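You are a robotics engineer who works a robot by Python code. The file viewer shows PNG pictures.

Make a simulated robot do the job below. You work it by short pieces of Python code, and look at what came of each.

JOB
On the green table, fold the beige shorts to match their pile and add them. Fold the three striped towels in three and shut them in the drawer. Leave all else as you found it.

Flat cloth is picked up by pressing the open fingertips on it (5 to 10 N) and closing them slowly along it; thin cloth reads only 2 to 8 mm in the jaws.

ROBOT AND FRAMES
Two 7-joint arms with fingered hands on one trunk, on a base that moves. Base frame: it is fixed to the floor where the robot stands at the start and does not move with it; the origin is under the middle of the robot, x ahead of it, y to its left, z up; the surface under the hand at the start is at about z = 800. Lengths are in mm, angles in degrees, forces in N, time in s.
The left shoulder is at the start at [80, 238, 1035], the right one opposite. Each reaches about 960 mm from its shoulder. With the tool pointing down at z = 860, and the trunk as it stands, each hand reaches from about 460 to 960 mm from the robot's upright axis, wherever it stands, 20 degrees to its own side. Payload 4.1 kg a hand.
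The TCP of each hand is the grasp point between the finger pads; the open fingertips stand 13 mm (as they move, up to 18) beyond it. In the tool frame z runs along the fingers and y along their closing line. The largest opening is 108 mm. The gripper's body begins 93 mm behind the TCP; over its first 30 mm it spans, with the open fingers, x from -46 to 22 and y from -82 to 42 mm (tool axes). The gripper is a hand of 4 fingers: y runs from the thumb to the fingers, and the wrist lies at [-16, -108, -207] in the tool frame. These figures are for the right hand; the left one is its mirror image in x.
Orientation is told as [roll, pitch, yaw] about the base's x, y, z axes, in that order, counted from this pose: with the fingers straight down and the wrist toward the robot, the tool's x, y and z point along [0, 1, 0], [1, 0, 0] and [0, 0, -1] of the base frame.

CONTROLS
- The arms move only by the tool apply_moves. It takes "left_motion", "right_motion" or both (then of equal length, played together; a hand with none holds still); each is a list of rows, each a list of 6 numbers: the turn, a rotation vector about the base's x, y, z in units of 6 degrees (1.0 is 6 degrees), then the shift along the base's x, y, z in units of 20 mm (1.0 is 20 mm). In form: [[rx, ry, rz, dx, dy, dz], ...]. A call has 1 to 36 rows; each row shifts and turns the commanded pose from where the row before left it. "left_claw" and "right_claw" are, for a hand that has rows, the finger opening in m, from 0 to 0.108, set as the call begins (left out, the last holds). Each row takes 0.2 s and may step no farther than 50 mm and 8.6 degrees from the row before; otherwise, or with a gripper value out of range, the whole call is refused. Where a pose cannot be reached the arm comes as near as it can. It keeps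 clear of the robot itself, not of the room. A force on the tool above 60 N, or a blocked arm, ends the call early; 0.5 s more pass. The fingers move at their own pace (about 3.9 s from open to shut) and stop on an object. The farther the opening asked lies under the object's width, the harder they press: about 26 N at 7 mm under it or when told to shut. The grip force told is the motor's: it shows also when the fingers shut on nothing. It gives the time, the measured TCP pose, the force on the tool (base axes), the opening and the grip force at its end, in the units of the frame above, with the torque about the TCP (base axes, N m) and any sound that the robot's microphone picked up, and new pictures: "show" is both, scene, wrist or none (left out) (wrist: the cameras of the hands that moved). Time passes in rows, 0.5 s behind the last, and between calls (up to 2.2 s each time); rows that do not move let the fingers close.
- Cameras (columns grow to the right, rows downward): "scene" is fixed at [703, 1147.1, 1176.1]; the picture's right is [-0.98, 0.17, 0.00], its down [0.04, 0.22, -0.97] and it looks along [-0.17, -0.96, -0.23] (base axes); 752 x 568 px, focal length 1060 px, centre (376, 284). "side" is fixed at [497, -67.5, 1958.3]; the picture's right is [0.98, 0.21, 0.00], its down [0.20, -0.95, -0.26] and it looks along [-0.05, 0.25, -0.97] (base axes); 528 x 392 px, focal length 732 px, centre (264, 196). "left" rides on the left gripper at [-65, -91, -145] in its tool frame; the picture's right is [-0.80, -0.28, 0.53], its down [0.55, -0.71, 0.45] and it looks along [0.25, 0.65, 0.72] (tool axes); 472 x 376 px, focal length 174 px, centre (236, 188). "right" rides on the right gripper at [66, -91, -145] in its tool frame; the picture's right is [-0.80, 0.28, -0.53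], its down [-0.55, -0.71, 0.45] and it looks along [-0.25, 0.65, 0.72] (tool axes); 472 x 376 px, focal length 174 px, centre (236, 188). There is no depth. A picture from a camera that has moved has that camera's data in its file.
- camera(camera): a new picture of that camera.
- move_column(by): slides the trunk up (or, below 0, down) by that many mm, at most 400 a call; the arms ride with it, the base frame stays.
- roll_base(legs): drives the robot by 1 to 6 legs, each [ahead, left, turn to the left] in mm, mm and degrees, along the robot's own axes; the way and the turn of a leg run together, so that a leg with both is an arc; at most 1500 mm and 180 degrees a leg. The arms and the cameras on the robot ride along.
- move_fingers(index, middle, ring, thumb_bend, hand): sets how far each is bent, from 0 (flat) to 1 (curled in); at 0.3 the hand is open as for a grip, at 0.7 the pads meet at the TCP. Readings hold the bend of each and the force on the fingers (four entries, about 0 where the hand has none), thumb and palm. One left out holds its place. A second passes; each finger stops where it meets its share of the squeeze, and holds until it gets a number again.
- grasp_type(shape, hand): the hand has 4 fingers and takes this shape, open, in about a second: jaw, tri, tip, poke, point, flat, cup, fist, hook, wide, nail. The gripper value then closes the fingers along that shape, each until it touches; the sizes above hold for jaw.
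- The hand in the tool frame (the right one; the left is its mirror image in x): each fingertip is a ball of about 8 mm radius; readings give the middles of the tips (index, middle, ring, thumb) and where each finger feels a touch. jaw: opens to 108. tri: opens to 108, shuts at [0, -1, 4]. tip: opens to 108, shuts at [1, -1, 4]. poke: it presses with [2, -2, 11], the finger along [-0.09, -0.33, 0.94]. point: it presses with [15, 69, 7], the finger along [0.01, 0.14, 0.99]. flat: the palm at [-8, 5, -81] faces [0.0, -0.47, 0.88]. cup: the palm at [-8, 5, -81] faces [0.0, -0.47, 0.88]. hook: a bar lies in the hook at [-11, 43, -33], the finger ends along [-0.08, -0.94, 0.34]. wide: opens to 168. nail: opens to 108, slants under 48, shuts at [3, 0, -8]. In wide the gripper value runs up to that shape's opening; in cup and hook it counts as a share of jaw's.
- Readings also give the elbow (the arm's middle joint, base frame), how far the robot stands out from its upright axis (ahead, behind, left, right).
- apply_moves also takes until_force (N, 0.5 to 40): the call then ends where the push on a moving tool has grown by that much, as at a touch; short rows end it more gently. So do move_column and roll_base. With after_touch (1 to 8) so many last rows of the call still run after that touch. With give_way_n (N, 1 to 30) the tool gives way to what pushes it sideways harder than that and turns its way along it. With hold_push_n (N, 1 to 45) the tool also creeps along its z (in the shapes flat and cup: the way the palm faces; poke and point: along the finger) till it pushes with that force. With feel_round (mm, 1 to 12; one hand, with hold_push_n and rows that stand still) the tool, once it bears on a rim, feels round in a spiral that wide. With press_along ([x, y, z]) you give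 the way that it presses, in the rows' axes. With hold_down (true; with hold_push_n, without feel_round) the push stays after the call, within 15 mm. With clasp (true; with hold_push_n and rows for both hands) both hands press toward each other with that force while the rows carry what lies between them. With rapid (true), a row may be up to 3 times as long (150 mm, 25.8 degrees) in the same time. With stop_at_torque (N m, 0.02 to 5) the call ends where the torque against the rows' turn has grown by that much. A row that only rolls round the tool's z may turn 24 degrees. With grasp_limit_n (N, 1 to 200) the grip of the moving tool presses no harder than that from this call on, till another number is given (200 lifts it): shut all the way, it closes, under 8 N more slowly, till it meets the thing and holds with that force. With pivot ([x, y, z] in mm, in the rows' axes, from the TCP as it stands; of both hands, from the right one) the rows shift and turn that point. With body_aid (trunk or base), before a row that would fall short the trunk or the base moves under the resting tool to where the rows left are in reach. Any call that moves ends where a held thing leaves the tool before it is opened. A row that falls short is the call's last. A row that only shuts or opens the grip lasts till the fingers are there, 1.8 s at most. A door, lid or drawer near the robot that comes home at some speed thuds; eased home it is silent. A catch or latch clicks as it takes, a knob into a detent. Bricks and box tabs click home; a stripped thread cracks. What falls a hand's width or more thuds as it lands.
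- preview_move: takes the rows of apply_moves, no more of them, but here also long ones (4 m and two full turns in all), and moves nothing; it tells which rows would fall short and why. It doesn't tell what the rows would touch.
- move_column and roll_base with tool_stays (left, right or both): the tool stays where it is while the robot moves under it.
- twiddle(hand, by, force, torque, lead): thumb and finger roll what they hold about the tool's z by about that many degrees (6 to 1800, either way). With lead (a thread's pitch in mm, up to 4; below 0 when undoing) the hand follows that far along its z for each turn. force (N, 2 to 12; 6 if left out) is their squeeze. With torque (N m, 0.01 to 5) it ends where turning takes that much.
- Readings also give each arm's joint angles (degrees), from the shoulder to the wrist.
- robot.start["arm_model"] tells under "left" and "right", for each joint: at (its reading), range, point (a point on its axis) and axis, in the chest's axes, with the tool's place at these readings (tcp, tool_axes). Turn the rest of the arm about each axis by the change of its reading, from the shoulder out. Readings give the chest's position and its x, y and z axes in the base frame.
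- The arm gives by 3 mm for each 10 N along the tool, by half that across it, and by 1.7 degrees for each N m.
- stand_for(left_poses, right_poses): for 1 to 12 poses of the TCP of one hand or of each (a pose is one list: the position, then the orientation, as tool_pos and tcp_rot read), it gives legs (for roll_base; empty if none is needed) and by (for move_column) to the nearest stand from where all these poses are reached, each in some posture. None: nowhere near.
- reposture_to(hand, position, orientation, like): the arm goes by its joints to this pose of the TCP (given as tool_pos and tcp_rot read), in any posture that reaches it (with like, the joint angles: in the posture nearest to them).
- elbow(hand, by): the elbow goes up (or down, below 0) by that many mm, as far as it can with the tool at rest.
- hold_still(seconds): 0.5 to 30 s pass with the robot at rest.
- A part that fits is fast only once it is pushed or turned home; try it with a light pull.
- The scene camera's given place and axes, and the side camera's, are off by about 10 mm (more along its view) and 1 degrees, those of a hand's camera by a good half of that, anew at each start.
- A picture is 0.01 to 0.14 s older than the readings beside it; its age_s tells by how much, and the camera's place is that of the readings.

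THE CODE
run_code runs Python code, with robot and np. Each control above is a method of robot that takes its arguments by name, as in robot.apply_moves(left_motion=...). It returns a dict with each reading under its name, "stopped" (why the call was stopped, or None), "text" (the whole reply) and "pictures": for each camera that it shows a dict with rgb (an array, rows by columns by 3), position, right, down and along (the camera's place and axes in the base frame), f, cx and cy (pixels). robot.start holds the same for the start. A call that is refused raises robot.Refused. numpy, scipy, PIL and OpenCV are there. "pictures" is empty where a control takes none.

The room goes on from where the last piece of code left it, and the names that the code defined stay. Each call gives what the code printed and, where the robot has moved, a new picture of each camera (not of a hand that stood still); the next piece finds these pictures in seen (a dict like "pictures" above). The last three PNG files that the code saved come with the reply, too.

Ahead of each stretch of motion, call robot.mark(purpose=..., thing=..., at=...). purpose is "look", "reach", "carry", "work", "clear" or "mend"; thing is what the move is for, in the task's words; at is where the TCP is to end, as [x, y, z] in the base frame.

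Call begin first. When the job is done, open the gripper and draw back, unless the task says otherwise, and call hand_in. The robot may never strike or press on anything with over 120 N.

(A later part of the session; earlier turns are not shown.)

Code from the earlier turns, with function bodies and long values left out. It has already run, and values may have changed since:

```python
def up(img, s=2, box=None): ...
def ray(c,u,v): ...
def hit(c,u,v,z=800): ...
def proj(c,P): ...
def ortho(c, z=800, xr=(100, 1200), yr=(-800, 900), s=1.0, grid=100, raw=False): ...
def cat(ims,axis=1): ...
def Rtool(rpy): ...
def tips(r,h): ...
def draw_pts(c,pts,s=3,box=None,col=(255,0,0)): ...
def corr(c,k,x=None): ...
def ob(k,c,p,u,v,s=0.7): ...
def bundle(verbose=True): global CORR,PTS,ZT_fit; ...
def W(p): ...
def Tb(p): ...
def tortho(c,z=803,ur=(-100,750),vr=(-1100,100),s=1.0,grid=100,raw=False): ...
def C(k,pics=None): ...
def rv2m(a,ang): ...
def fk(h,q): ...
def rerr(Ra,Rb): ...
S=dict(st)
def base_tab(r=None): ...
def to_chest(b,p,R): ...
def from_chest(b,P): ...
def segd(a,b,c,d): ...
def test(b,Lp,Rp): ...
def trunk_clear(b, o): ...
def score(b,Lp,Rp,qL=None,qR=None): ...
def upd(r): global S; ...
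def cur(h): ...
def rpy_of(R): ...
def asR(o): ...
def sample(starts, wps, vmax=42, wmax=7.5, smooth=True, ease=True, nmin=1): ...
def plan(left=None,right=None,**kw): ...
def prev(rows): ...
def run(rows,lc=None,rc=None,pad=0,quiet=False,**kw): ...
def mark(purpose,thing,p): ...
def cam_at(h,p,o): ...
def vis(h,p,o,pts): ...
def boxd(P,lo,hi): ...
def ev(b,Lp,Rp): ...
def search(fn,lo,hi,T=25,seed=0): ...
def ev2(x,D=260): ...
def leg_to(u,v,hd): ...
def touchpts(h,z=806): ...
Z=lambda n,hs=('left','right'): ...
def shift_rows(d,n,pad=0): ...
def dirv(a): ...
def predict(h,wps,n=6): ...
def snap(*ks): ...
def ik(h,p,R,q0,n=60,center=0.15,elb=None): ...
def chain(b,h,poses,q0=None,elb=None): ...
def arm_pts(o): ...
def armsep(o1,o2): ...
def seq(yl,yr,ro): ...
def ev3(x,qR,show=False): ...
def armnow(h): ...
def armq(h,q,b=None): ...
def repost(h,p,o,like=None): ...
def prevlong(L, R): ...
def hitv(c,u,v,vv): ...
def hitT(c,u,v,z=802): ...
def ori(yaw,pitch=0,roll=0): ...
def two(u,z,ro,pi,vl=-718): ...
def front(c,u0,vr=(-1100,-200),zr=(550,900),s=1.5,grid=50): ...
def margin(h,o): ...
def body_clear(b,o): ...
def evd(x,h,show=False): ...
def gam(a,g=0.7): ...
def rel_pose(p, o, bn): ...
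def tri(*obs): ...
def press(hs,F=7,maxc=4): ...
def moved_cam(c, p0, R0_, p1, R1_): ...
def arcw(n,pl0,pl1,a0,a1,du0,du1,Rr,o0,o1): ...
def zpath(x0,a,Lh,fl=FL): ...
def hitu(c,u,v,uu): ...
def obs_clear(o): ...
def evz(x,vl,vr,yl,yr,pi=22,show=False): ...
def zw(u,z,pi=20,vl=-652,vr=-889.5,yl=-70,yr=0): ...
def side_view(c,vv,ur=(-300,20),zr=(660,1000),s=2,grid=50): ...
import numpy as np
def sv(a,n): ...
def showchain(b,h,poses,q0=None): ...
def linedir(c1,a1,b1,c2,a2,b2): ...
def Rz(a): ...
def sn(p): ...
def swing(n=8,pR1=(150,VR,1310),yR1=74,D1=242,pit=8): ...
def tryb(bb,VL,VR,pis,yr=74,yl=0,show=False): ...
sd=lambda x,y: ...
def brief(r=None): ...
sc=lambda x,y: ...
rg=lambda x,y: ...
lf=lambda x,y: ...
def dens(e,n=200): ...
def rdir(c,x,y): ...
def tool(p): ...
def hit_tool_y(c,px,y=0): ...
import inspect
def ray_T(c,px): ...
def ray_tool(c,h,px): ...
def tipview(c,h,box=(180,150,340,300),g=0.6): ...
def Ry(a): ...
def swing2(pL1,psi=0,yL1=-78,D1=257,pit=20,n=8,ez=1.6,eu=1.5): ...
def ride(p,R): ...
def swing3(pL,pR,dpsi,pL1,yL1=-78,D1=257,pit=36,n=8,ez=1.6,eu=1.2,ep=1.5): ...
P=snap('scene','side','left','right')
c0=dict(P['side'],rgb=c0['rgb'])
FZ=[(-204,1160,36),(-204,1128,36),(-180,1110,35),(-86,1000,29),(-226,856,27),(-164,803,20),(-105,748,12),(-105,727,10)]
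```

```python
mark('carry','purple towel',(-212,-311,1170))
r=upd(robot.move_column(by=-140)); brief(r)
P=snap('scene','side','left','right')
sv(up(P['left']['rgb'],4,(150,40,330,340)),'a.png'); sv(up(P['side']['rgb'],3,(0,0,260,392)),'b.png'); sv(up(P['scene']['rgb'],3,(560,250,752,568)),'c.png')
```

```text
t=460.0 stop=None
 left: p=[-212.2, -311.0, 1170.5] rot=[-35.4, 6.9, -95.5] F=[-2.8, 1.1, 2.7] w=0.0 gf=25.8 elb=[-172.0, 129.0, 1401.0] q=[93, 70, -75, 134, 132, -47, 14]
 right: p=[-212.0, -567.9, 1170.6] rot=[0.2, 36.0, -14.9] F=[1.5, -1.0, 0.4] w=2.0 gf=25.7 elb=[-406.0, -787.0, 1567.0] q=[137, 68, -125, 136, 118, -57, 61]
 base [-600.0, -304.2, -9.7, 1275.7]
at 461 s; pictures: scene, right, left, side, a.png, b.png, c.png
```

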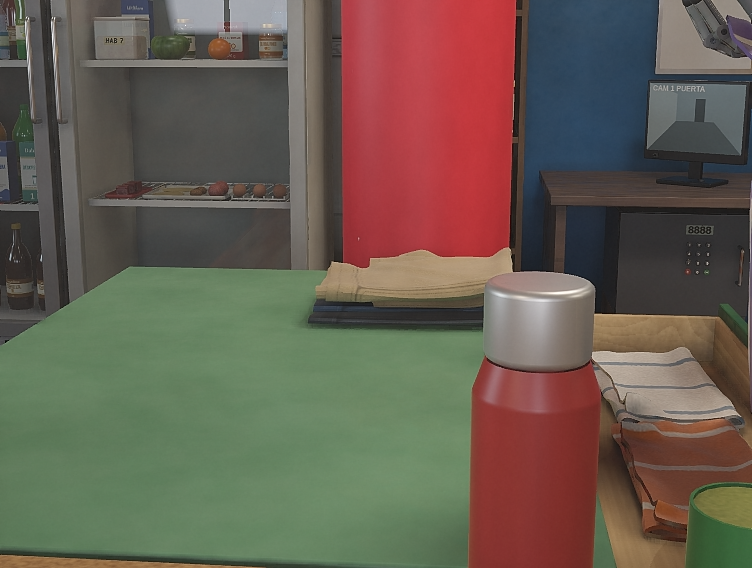

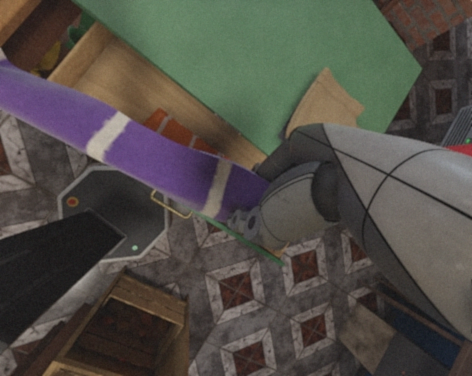

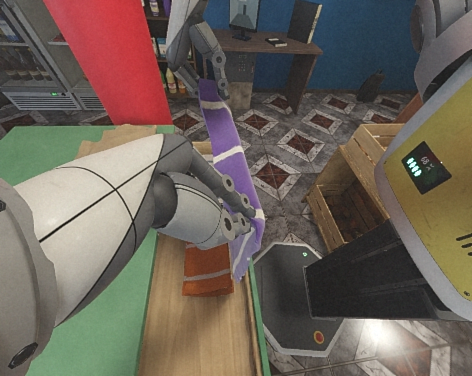

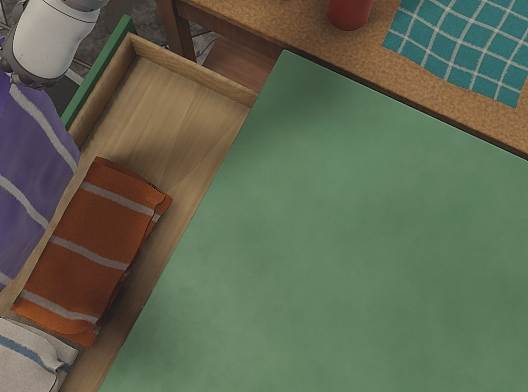

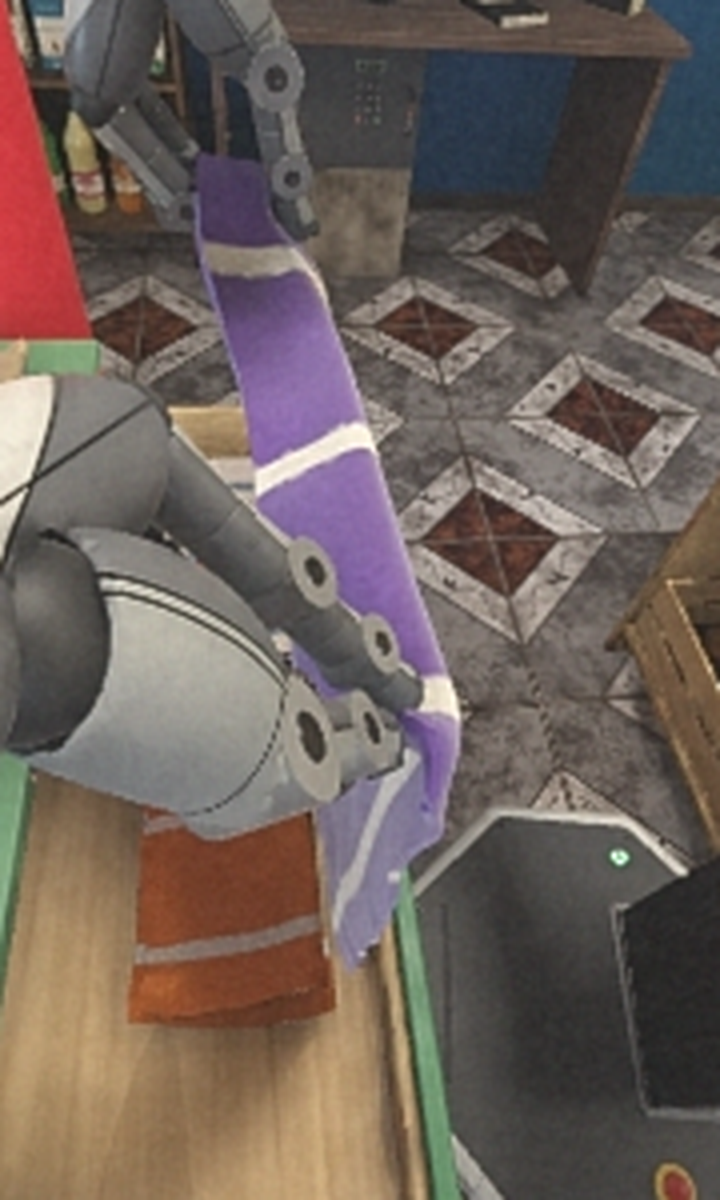

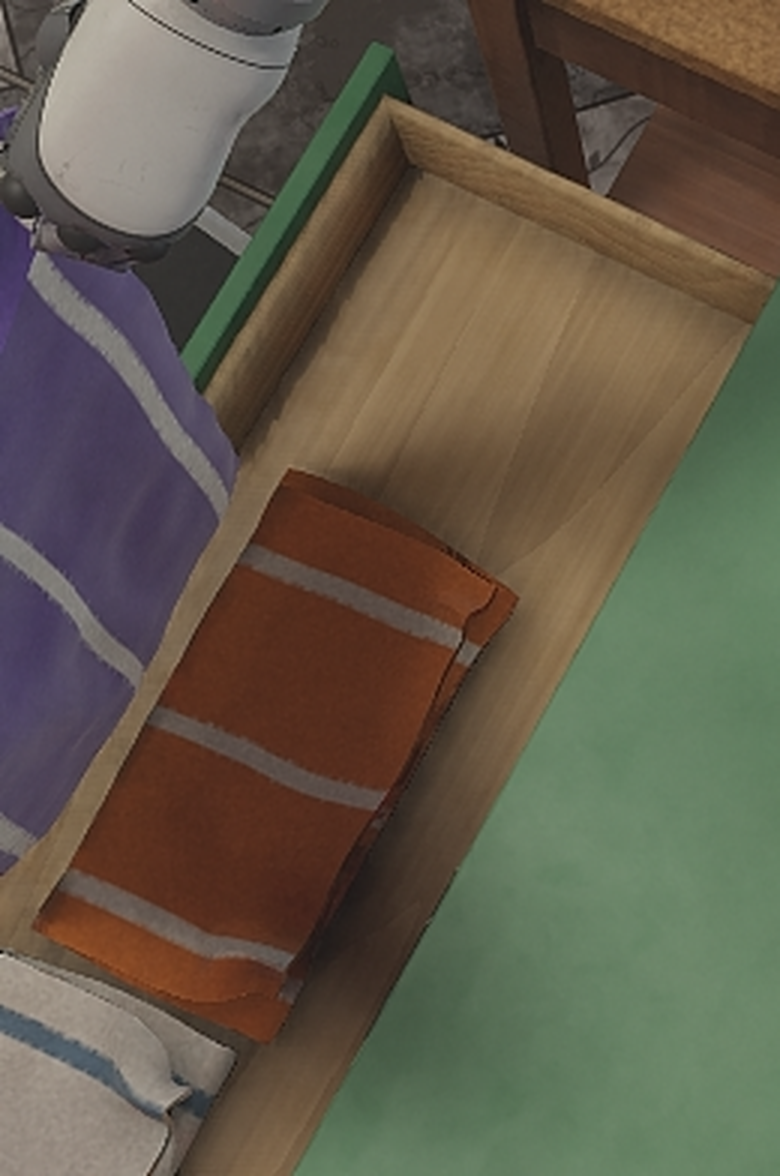

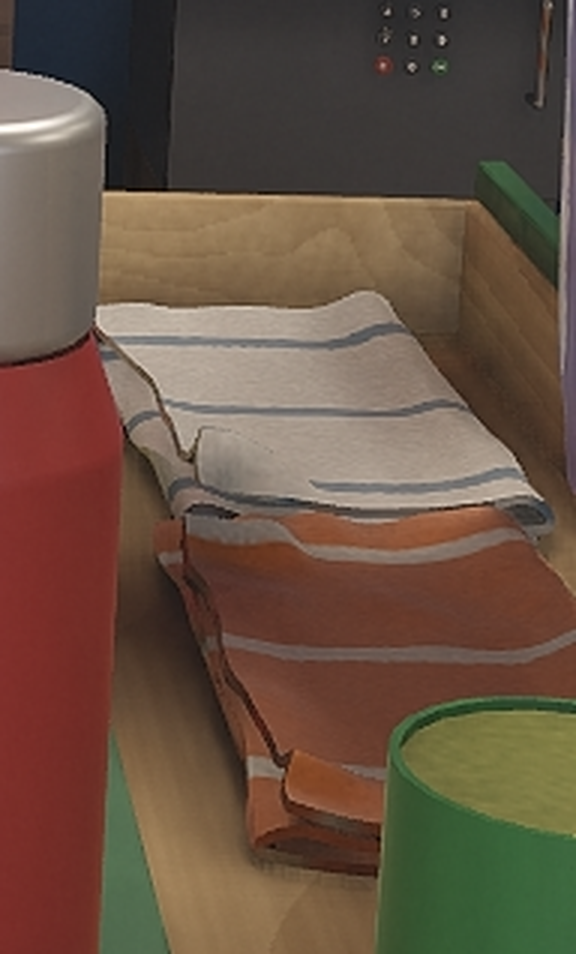

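```python
sd=P['side']; sd2=dict(sd,position=np.array(sd['position'])+[0,0,-139.3])
print('corner',tri((sd,79.5,152),(P['left'],237.5,282)),tri((sd,79.5,152),(sd2,60.5,125)))
print('stripe1',tri((sd,74.5,169),(P['left'],234,271)),tri((sd,74.5,169),(sd2,53.5,144.5)))
print('stripe2',tri((sd,47,226),(sd2,19.5,206.5)))
for z in(730,745,760): print(z,[hitT(sd,*px,z).round() for px in[(79.5,152),(74.5,169),(47,226),(11.5,281),(0,292)]],hitT(P['scene'],750,410,z).round())
```

```text
corner (array([-235.8, -308.8,  762.3]), [1.9, 1.9]) (array([-269.2, -290. ,  669. ]), [1.5, 1.5])
stripe1 (array([-228.5, -338.9,  762.3]), [2.2, 2.2]) (array([-261.3, -323.6,  670.1]), [0.2, 0.2])
stripe2 (array([-217.1, -444.1,  765.4]), [0.5, 0.5])
730 [array([-247., -302.,  730.]), array([-239., -333.,  730.]), array([-230., -442.,  730.]), array([-235., -549.,  730.]), array([-243., -574.,  730.])] [-235. -579.  730.]
745 [array([-241., -305.,  745.]), array([-233., -335.,  745.]), array([-225., -442.,  745.]), array([-230., -549.,  745.]), array([-237., -573.,  745.])] [-223. -535.  745.]
760 [array([-235., -307.,  760.]), array([-228., -337.,  760.]), array([-219., -443.,  760.]), array([-224., -548.,  760.]), array([-231., -572.,  760.])] [-212. -491.  760.]
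at 461 s; pictures: none, as the robot has not moved
```

```python
VL,VR=-311,-568
def both(u,z,p,dzl=0,dul=0,yl=-78): return ((u+dul,VL,z+dzl),ori(yl,p)),((u,VR,z),ori(0,p))
l,r_=both(-194,1153,36)
rows=plan(left=[l],right=[r_],vmax=9); tx=prev(rows); print(tx[:200])
mark('work','purple towel',l[0])
r=run(rows,pad=2)
P=snap('scene','side','left')
sv(up(P['left']['rgb'],5,(170,200,310,330)),'a.png'); sv(up(P['side']['rgb'],3,(0,60,230,392)),'b.png'); sv(up(P['scene']['rgb'],4,(600,330,752,568)),'c.png')
```

```text
every row is in reach
left fingertips at the last pose, as now bent (base frame): [[138.0, 230.0, 1154.0], [161.0, 241.0, 1147.0], [175.0, 236.0, 1136.0], [149.0, 240.0, 1152.0]]
right fingertips at t
t=462.3 stop=None
 left: p=[-193.9, -311.2, 1152.5] rot=[-35.4, 7.4, -95.5] F=[-3.2, 0.5, 3.2] w=0.0 gf=26.0 elb=[-165.0, 124.0, 1389.0] q=[91, 68, -76, 131, 131, -48, 12]
 right: p=[-194.5, -568.2, 1152.2] rot=[0.2, 36.0, -15.0] F=[-0.2, -1.1, 0.8] w=2.0 gf=25.5 elb=[-386.0, -782.0, 1559.0] q=[134, 66, -126, 134, 116, -55, 61]
 base [-600.1, -304.2, -9.7, 1275.7]
at 463 s; pictures: scene, right, left, side, a.png, b.png, c.png
```

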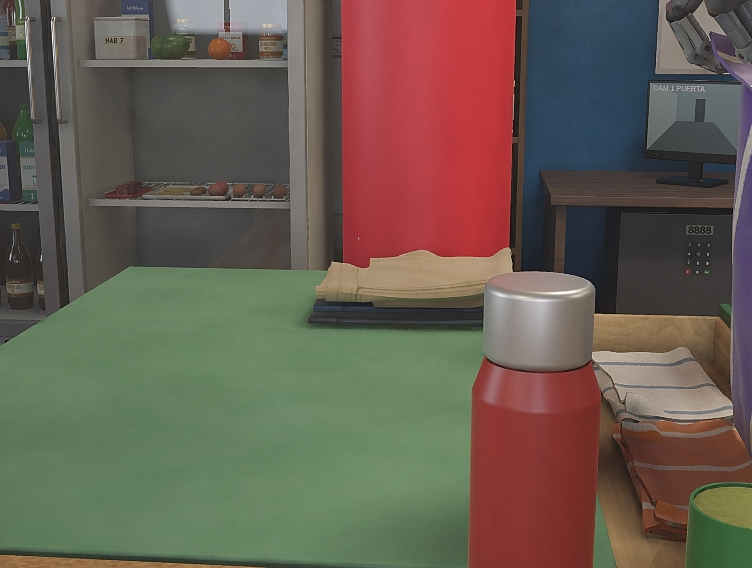

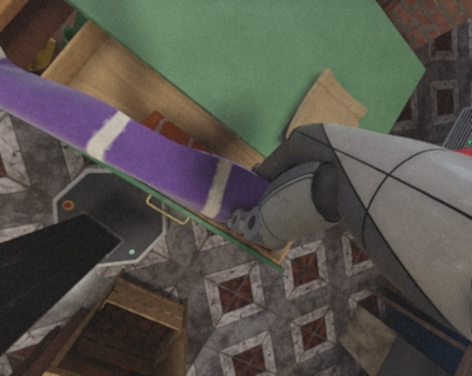

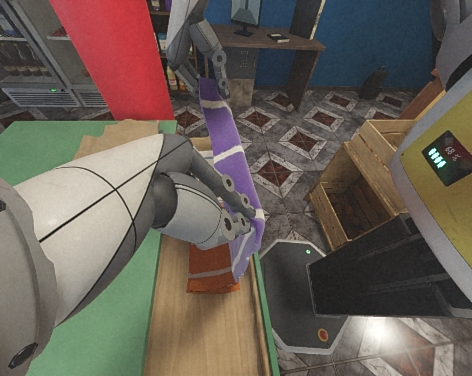

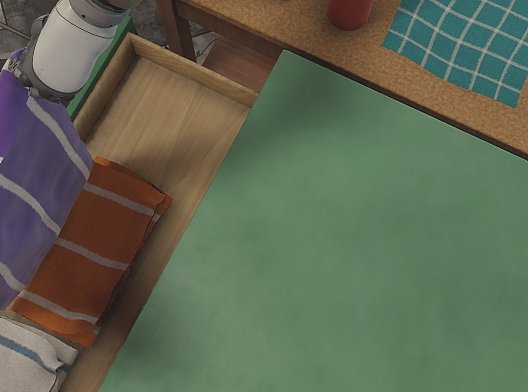

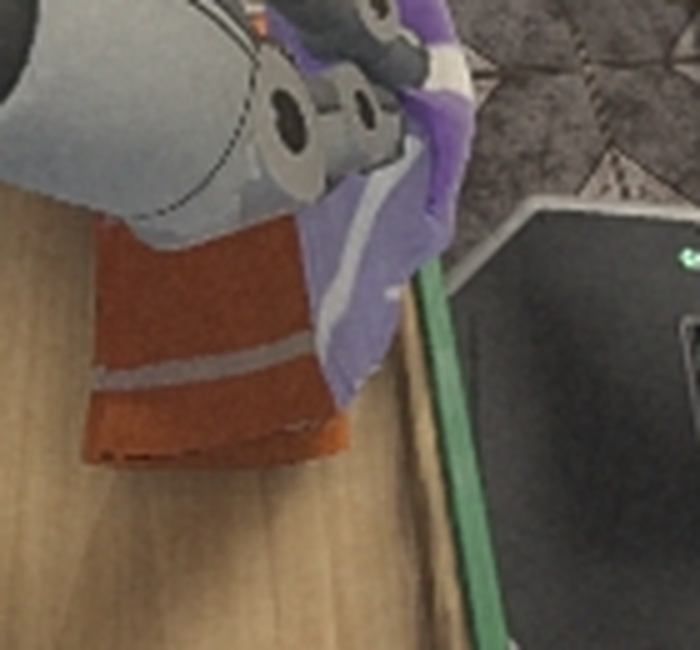

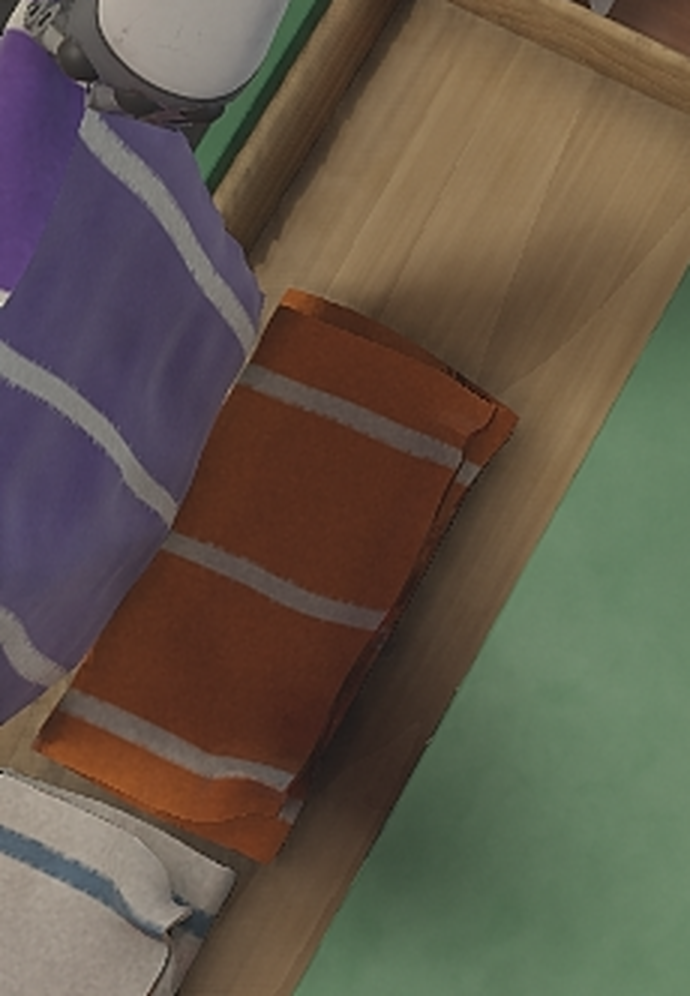

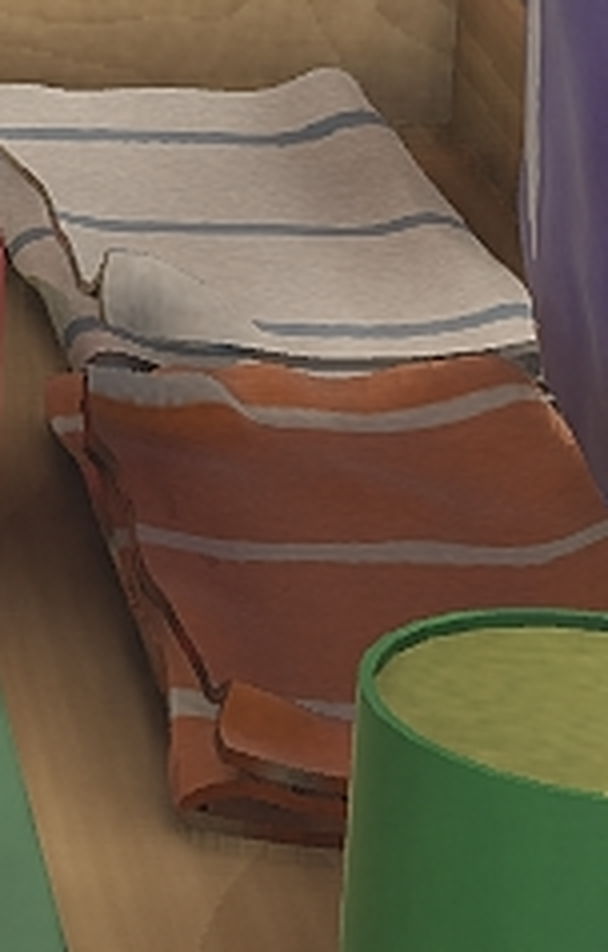

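```python
ws=[both(-180,1150,36),both(-156,1131,35),both(-70,1018,29)]
rows=plan(left=[w[0] for w in ws],right=[w[1] for w in ws],vmax=15); tx=prev(rows); print(len(rows['left']),tx[:60])
if 'short' not in tx:
    mark('work','purple towel',ws[-1][0][0])
    r=run(rows,pad=1)
P=snap('scene','side','left')
sv(up(P['left']['rgb'],4,(150,150,330,340)),'a.png'); sv(up(P['side']['rgb'],3,(0,60,260,392)),'b.png'); sv(up(P['scene']['rgb'],4,(580,300,752,568)),'c.png')
```

```text
14 every row is in reach
left fingertips at the last pose, as n
t=468.2 stop=None
 left: p=[-70.7, -310.9, 1017.9] rot=[-28.4, 5.8, -94.8] F=[-1.8, 0.4, 4.6] w=0.0 gf=26.1 elb=[-130.0, 89.0, 1311.0] q=[80, 58, -82, 111, 121, -48, -6]
 right: p=[-69.4, -567.7, 1017.5] rot=[0.1, 29.1, -15.2] F=[0.6, -1.4, 0.0] w=2.0 gf=26.3 elb=[-275.0, -753.0, 1472.0] q=[114, 52, -127, 117, 94, -42, 68]
 base [-600.1, -304.2, -9.7, 1275.3]
at 469 s; pictures: scene, right, left, side, a.png, b.png, c.png
```

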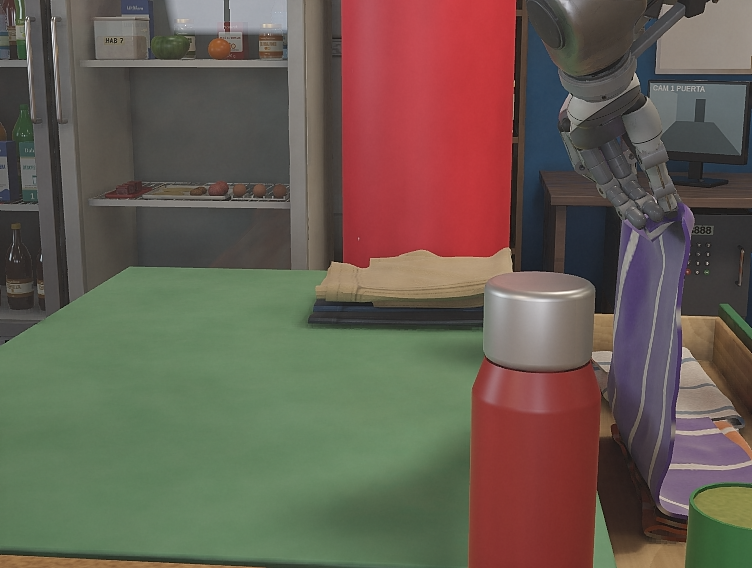

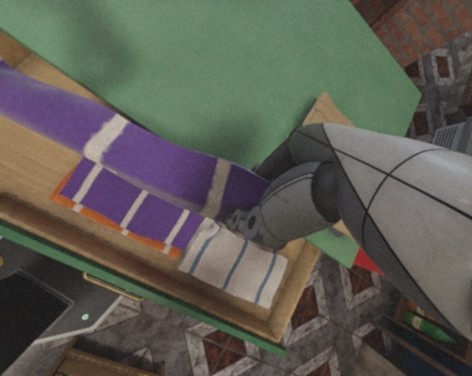

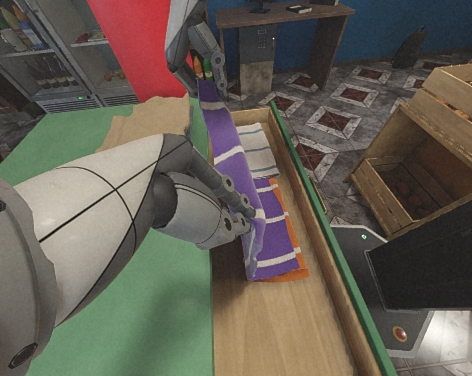

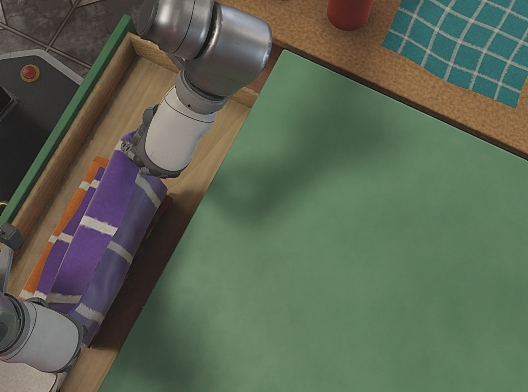

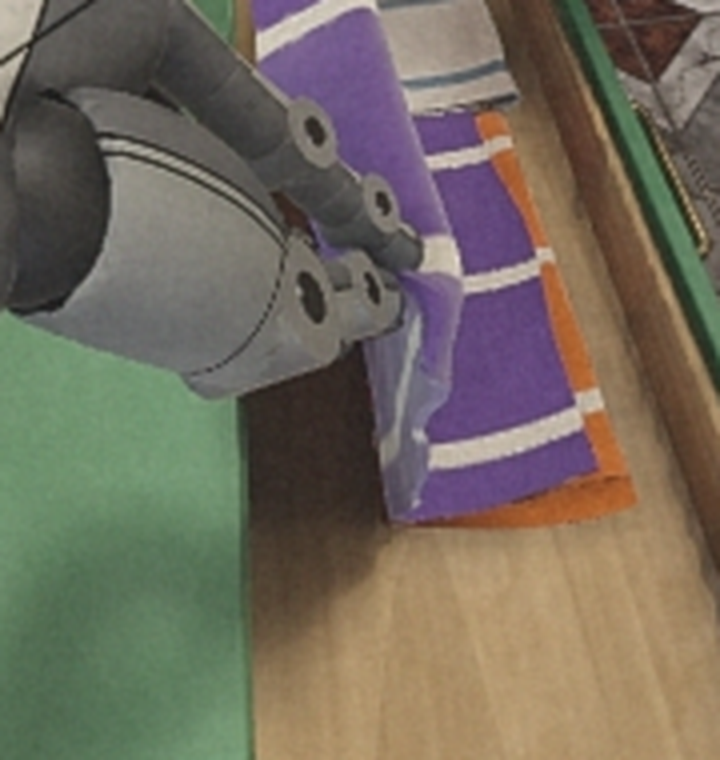

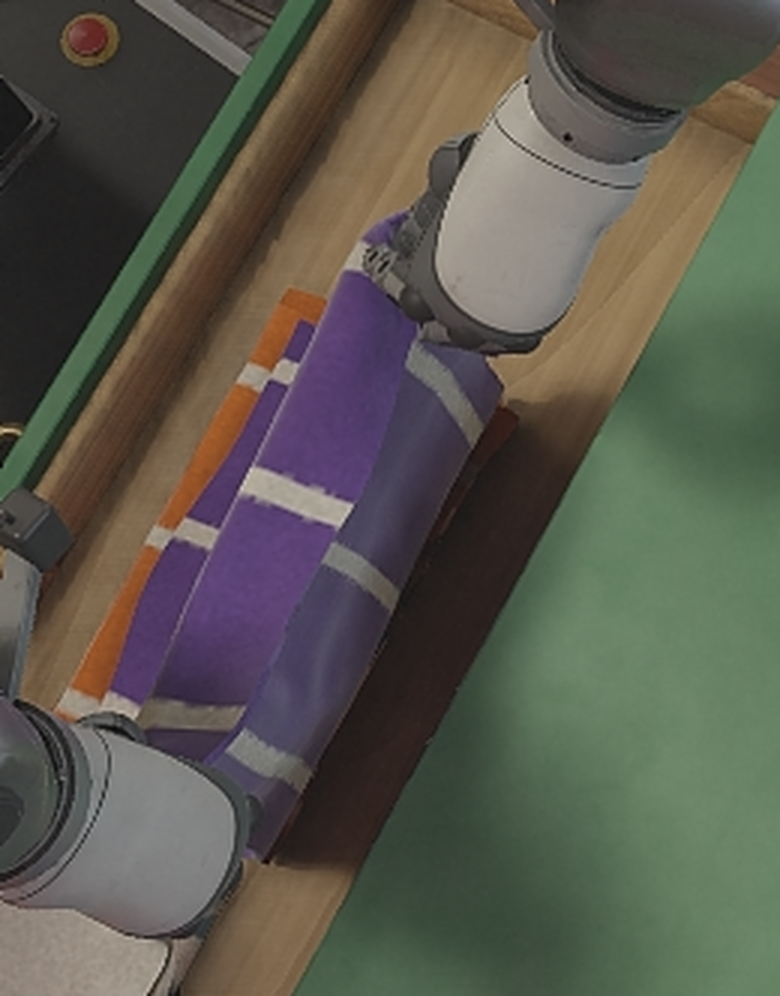

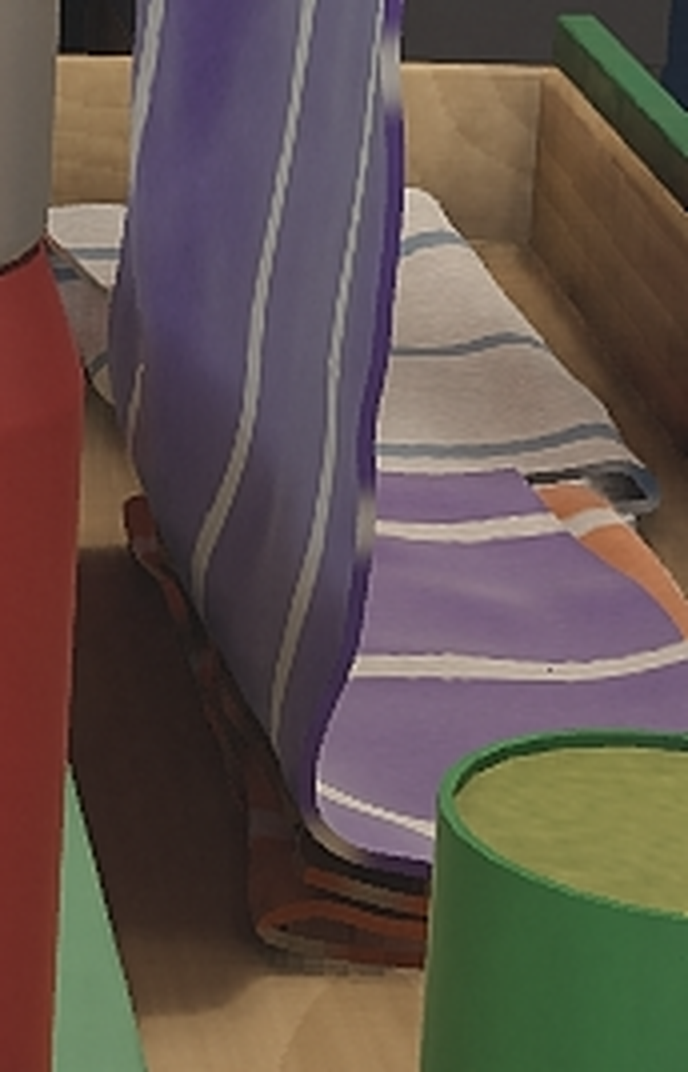

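```python
print('bend',hitv(P['scene'],658.7,502.5,-303).round(),'edgeR',hitv(P['scene'],709,417.5,-590).round(),[hitT(P['side'],x/3,60+y/3,716).round() for x,y in[(300,322),(175,530),(105,700)]])
ws=[both(-214,872,27)]
rows=plan(left=[w[0] for w in ws],right=[w[1] for w in ws],vmax=15); tx=prev(rows); print(len(rows['left']),tx[:60])
if 'short' not in tx:
    mark('work','purple towel',ws[-1][0][0])
    r=run(rows,pad=1)
P=snap('scene','side','left')
sv(up(P['left']['rgb'],3,(100,100,380,376)),'a.png'); sv(np.array(tortho(P['side'],722,(-300,20),(-700,-200),2,50)),'b.png'); sv(up(P['scene']['rgb'],4,(580,300,752,568)),'c.png')
```

```text
bend [ -81. -303.  724.] edgeR [-189. -590.  715.] [array([-205., -308.,  716.]), array([-208., -448.,  716.]), array([-194., -550.,  716.])]
15 every row is in reach
left fingertips at the last pose, as n
t=472.4 stop=None
 left: p=[-213.9, -312.4, 871.7] rot=[-26.7, 5.2, -94.3] F=[-0.1, -0.2, 3.4] w=0.0 gf=25.7 elb=[-147.0, 104.0, 1218.0] q=[65, 55, -99, 129, 70, -28, 26]
 right: p=[-215.1, -568.3, 872.0] rot=[-0.2, 26.9, -15.6] F=[1.8, -0.6, -0.6] w=1.8 gf=25.4 elb=[-295.0, -834.0, 1328.0] q=[86, 59, -127, 135, 40, -51, 102]
 base [-600.0, -304.2, -9.7, 1276.2]
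at 473 s; pictures: scene, right, left, side, a.png, b.png, c.png
```

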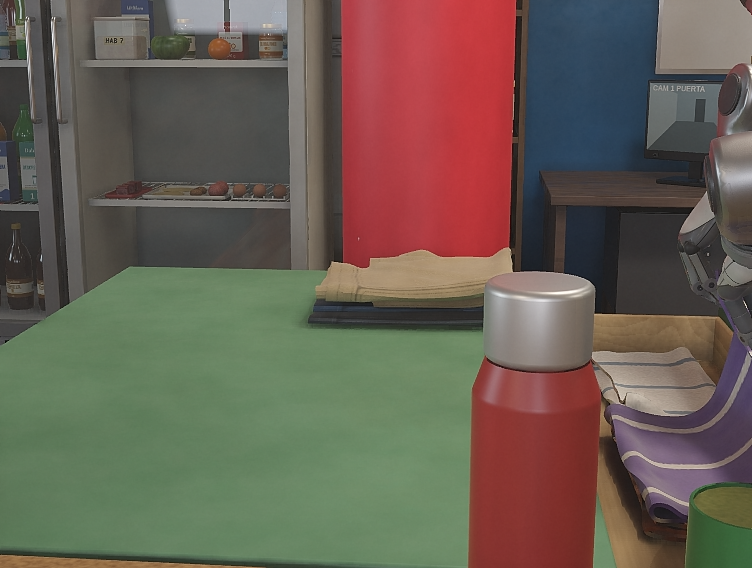

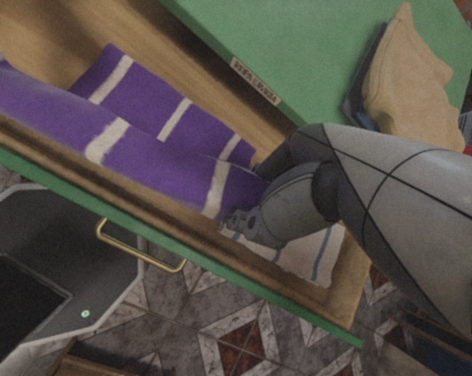

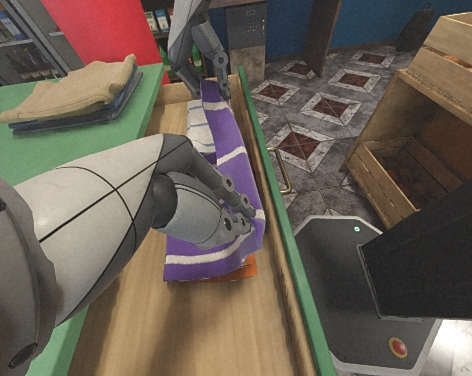

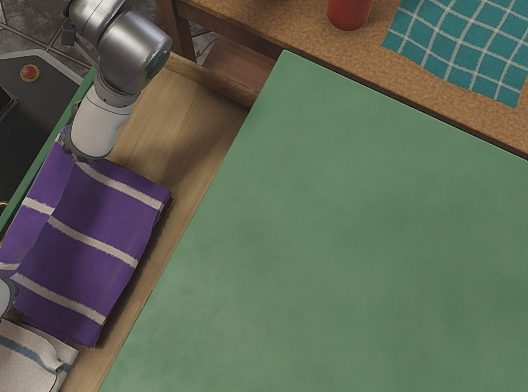

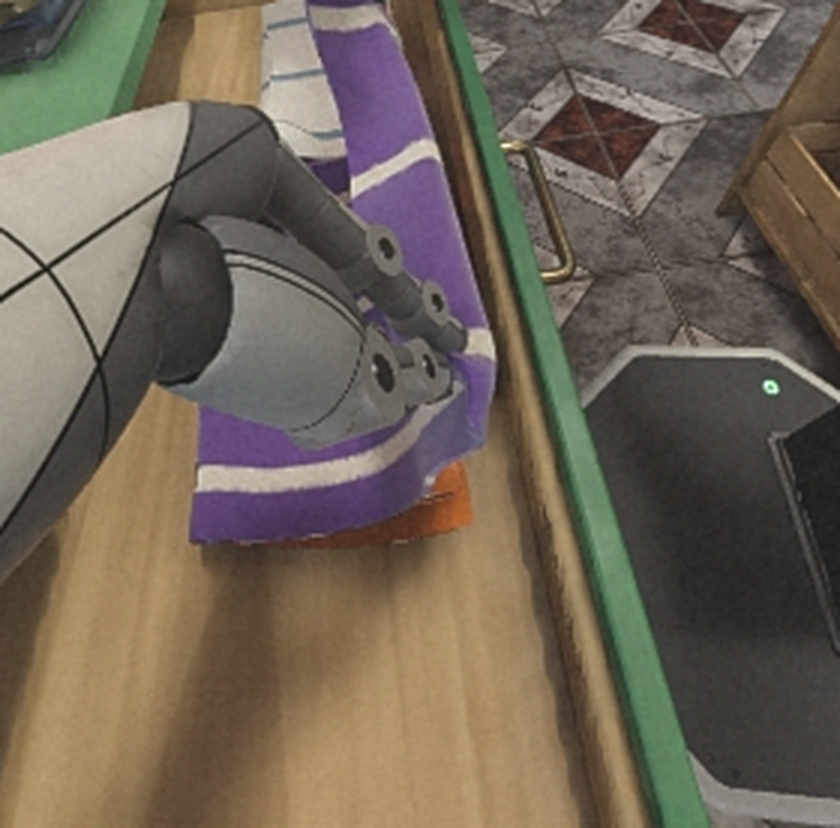

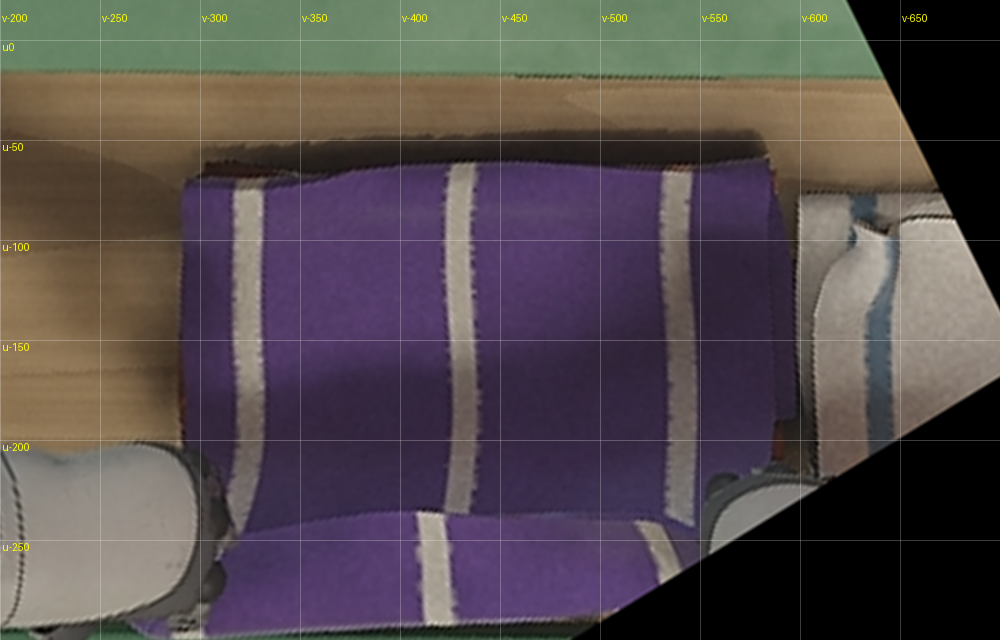

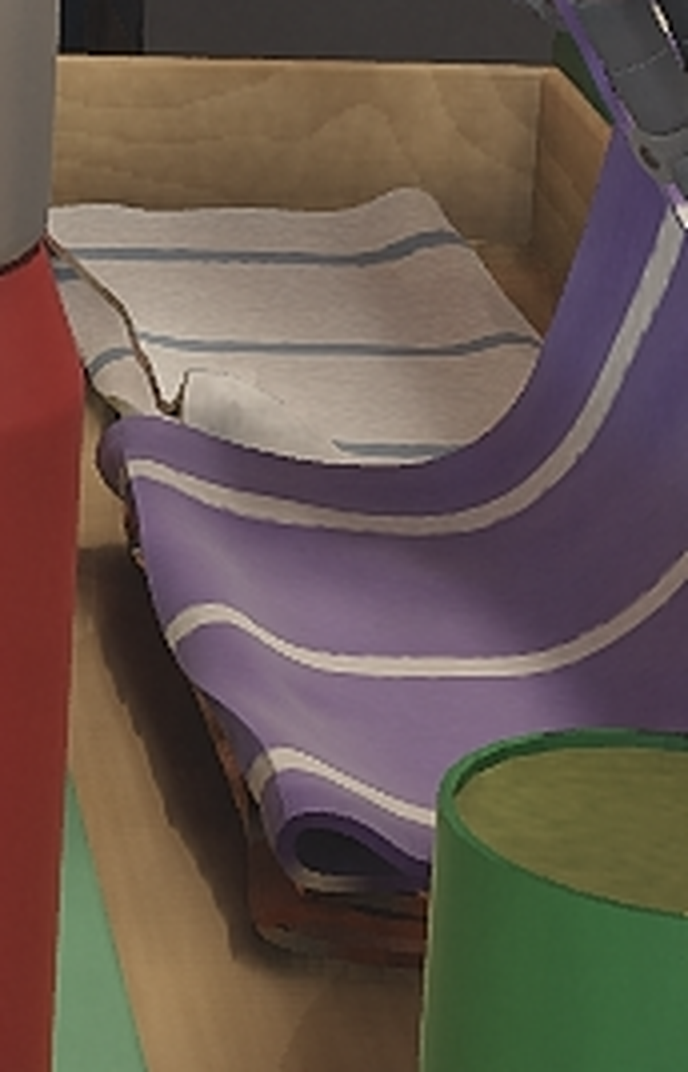

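```python
sv(up(P['scene']['rgb'],6,(590,240,752,440)),'a.png')
pts=[(100,450),(118,420),(160,420),(250,450),(350,464),(440,460),(490,430),(540,350),(580,240),(615,125)]
Q=np.array([hitv(P['scene'],580+x/4,300+y/4,-587) for x,y in pts]); print(Q.round()); print(np.cumsum(np.linalg.norm(np.diff(Q,axis=0),axis=1)).round())
print(hitv(P['scene'],666,501,-292).round(), Tb(tips(S,'right')).round(), Tb(tips(S,'left')).round())
c=P['left']; sv(up(c['rgb'],6,(170,50,260,150)),'b.png')
print(proj(c,tips(S,'right')).round(1))
```

```text
[[ -61. -587.  718.]
 [ -66. -587.  728.]
 [ -79. -587.  729.]
 [-107. -587.  720.]
 [-138. -587.  716.]
 [-165. -587.  718.]
 [-180. -587.  729.]
 [-193. -587.  755.]
 [-203. -587.  791.]
 [-210. -587.  828.]]
[ 11.  24.  54.  85. 112. 130. 160. 197. 234.]
[ -86. -292.  731.] [[-207. -562.  863.]
 [-211. -579.  866.]
 [-212. -597.  870.]
 [-220. -566.  872.]] [[-225. -321.  871.]
 [-205. -305.  867.]
 [-190. -306.  859.]
 [-217. -309.  870.]]
[[220.1 103.1 329.7]
 [221.2  97.1 337.5]
 [221.2  90.4 344.3]
 [225.8  96.3 324.1]]
at 473 s; pictures: a.png, b.png
```

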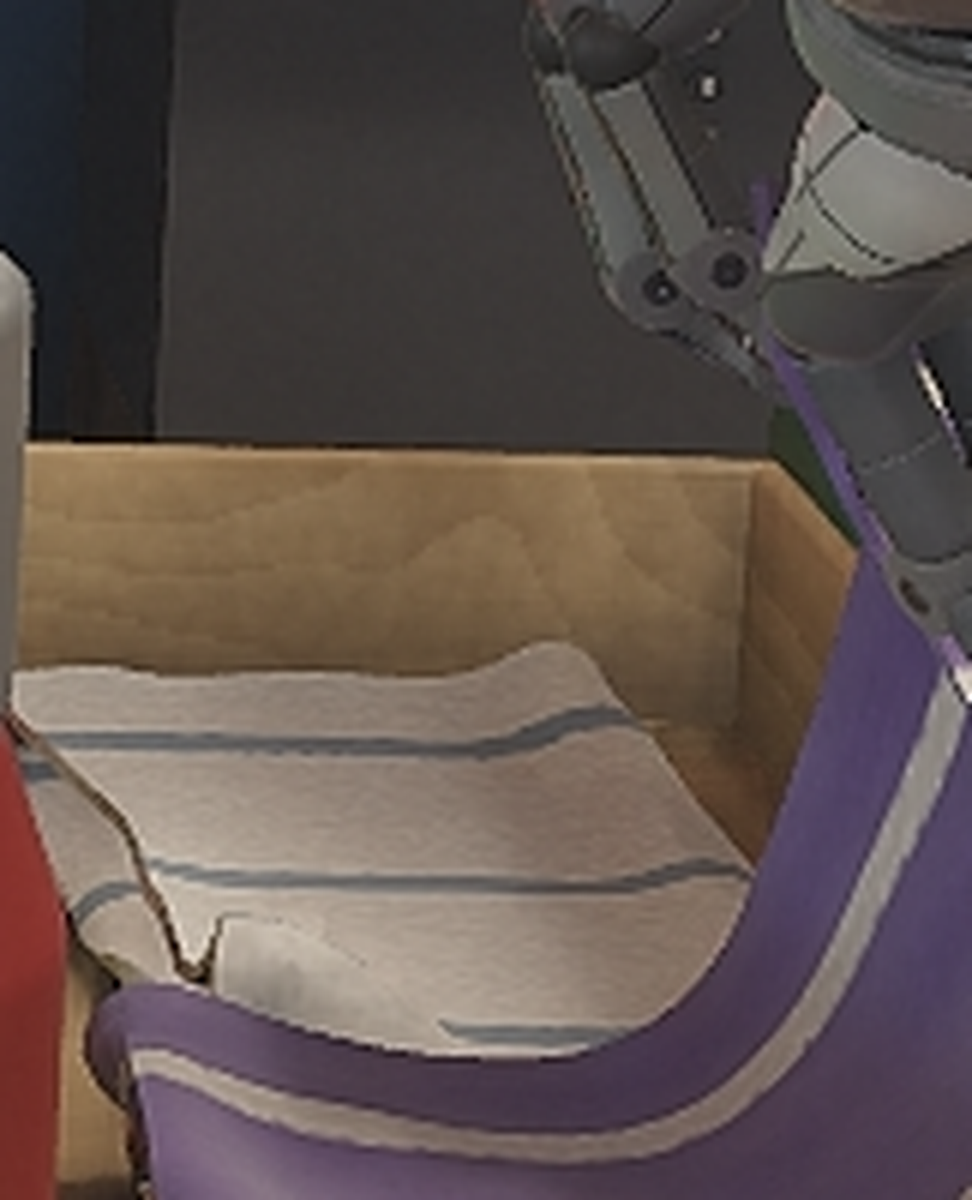

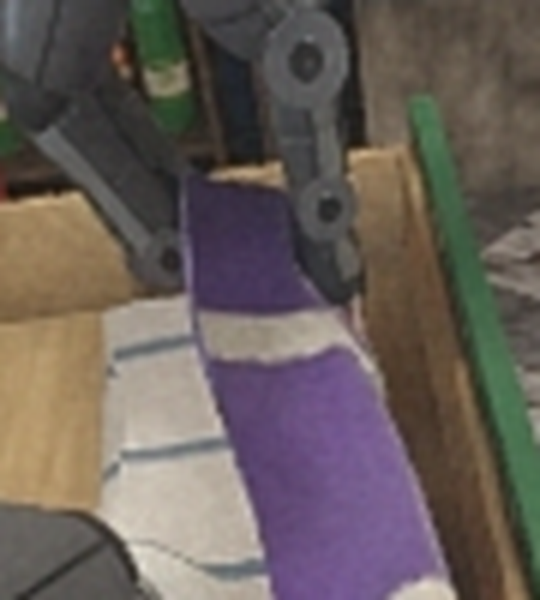

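```python
ws=[both(-160,810,20,yl=-81),both(-97,754,10,yl=-85,dzl=2)]
rows=plan(left=[w[0] for w in ws],right=[w[1] for w in ws],vmax=15); tx=prev(rows); print(len(rows['left']),tx[:60])
if 'short' not in tx:
    mark('work','purple towel',ws[-1][0][0])
    r=run(rows,pad=1)
def look3():
    global P
    P=snap('scene','side','left','right')
    sv(np.hstack([up(P['left']['rgb'],3,(110,50,390,350)),up(P['right']['rgb'],3,(60,50,340,350))]),'a.png'); sv(np.array(tortho(P['side'],728,(-300,20),(-700,-200),2,50)),'b.png'); sv(up(P['scene']['rgb'],4,(580,300,752,568)),'c.png')
look3()
```

```text
12 every row is in reach
left fingertips at the last pose, as n
t=475.8 stop=None
 left: p=[-96.8, -310.2, 755.7] rot=[-9.6, 0.9, -100.3] F=[-0.8, -1.6, 1.6] w=0.0 gf=25.7 elb=[-135.0, 58.0, 1174.0] q=[63, 46, -104, 105, 68, -17, 5]
 right: p=[-96.8, -567.6, 754.8] rot=[0.1, 10.3, -15.1] F=[-0.9, 0.0, 0.7] w=1.8 gf=25.9 elb=[-283.0, -812.0, 1205.0] q=[68, 49, -119, 108, 16, -46, 109]
 base [-600.1, -304.2, -9.7, 1276.0]
at 476 s; pictures: scene, right, left, side, a.png, b.png, c.png
```

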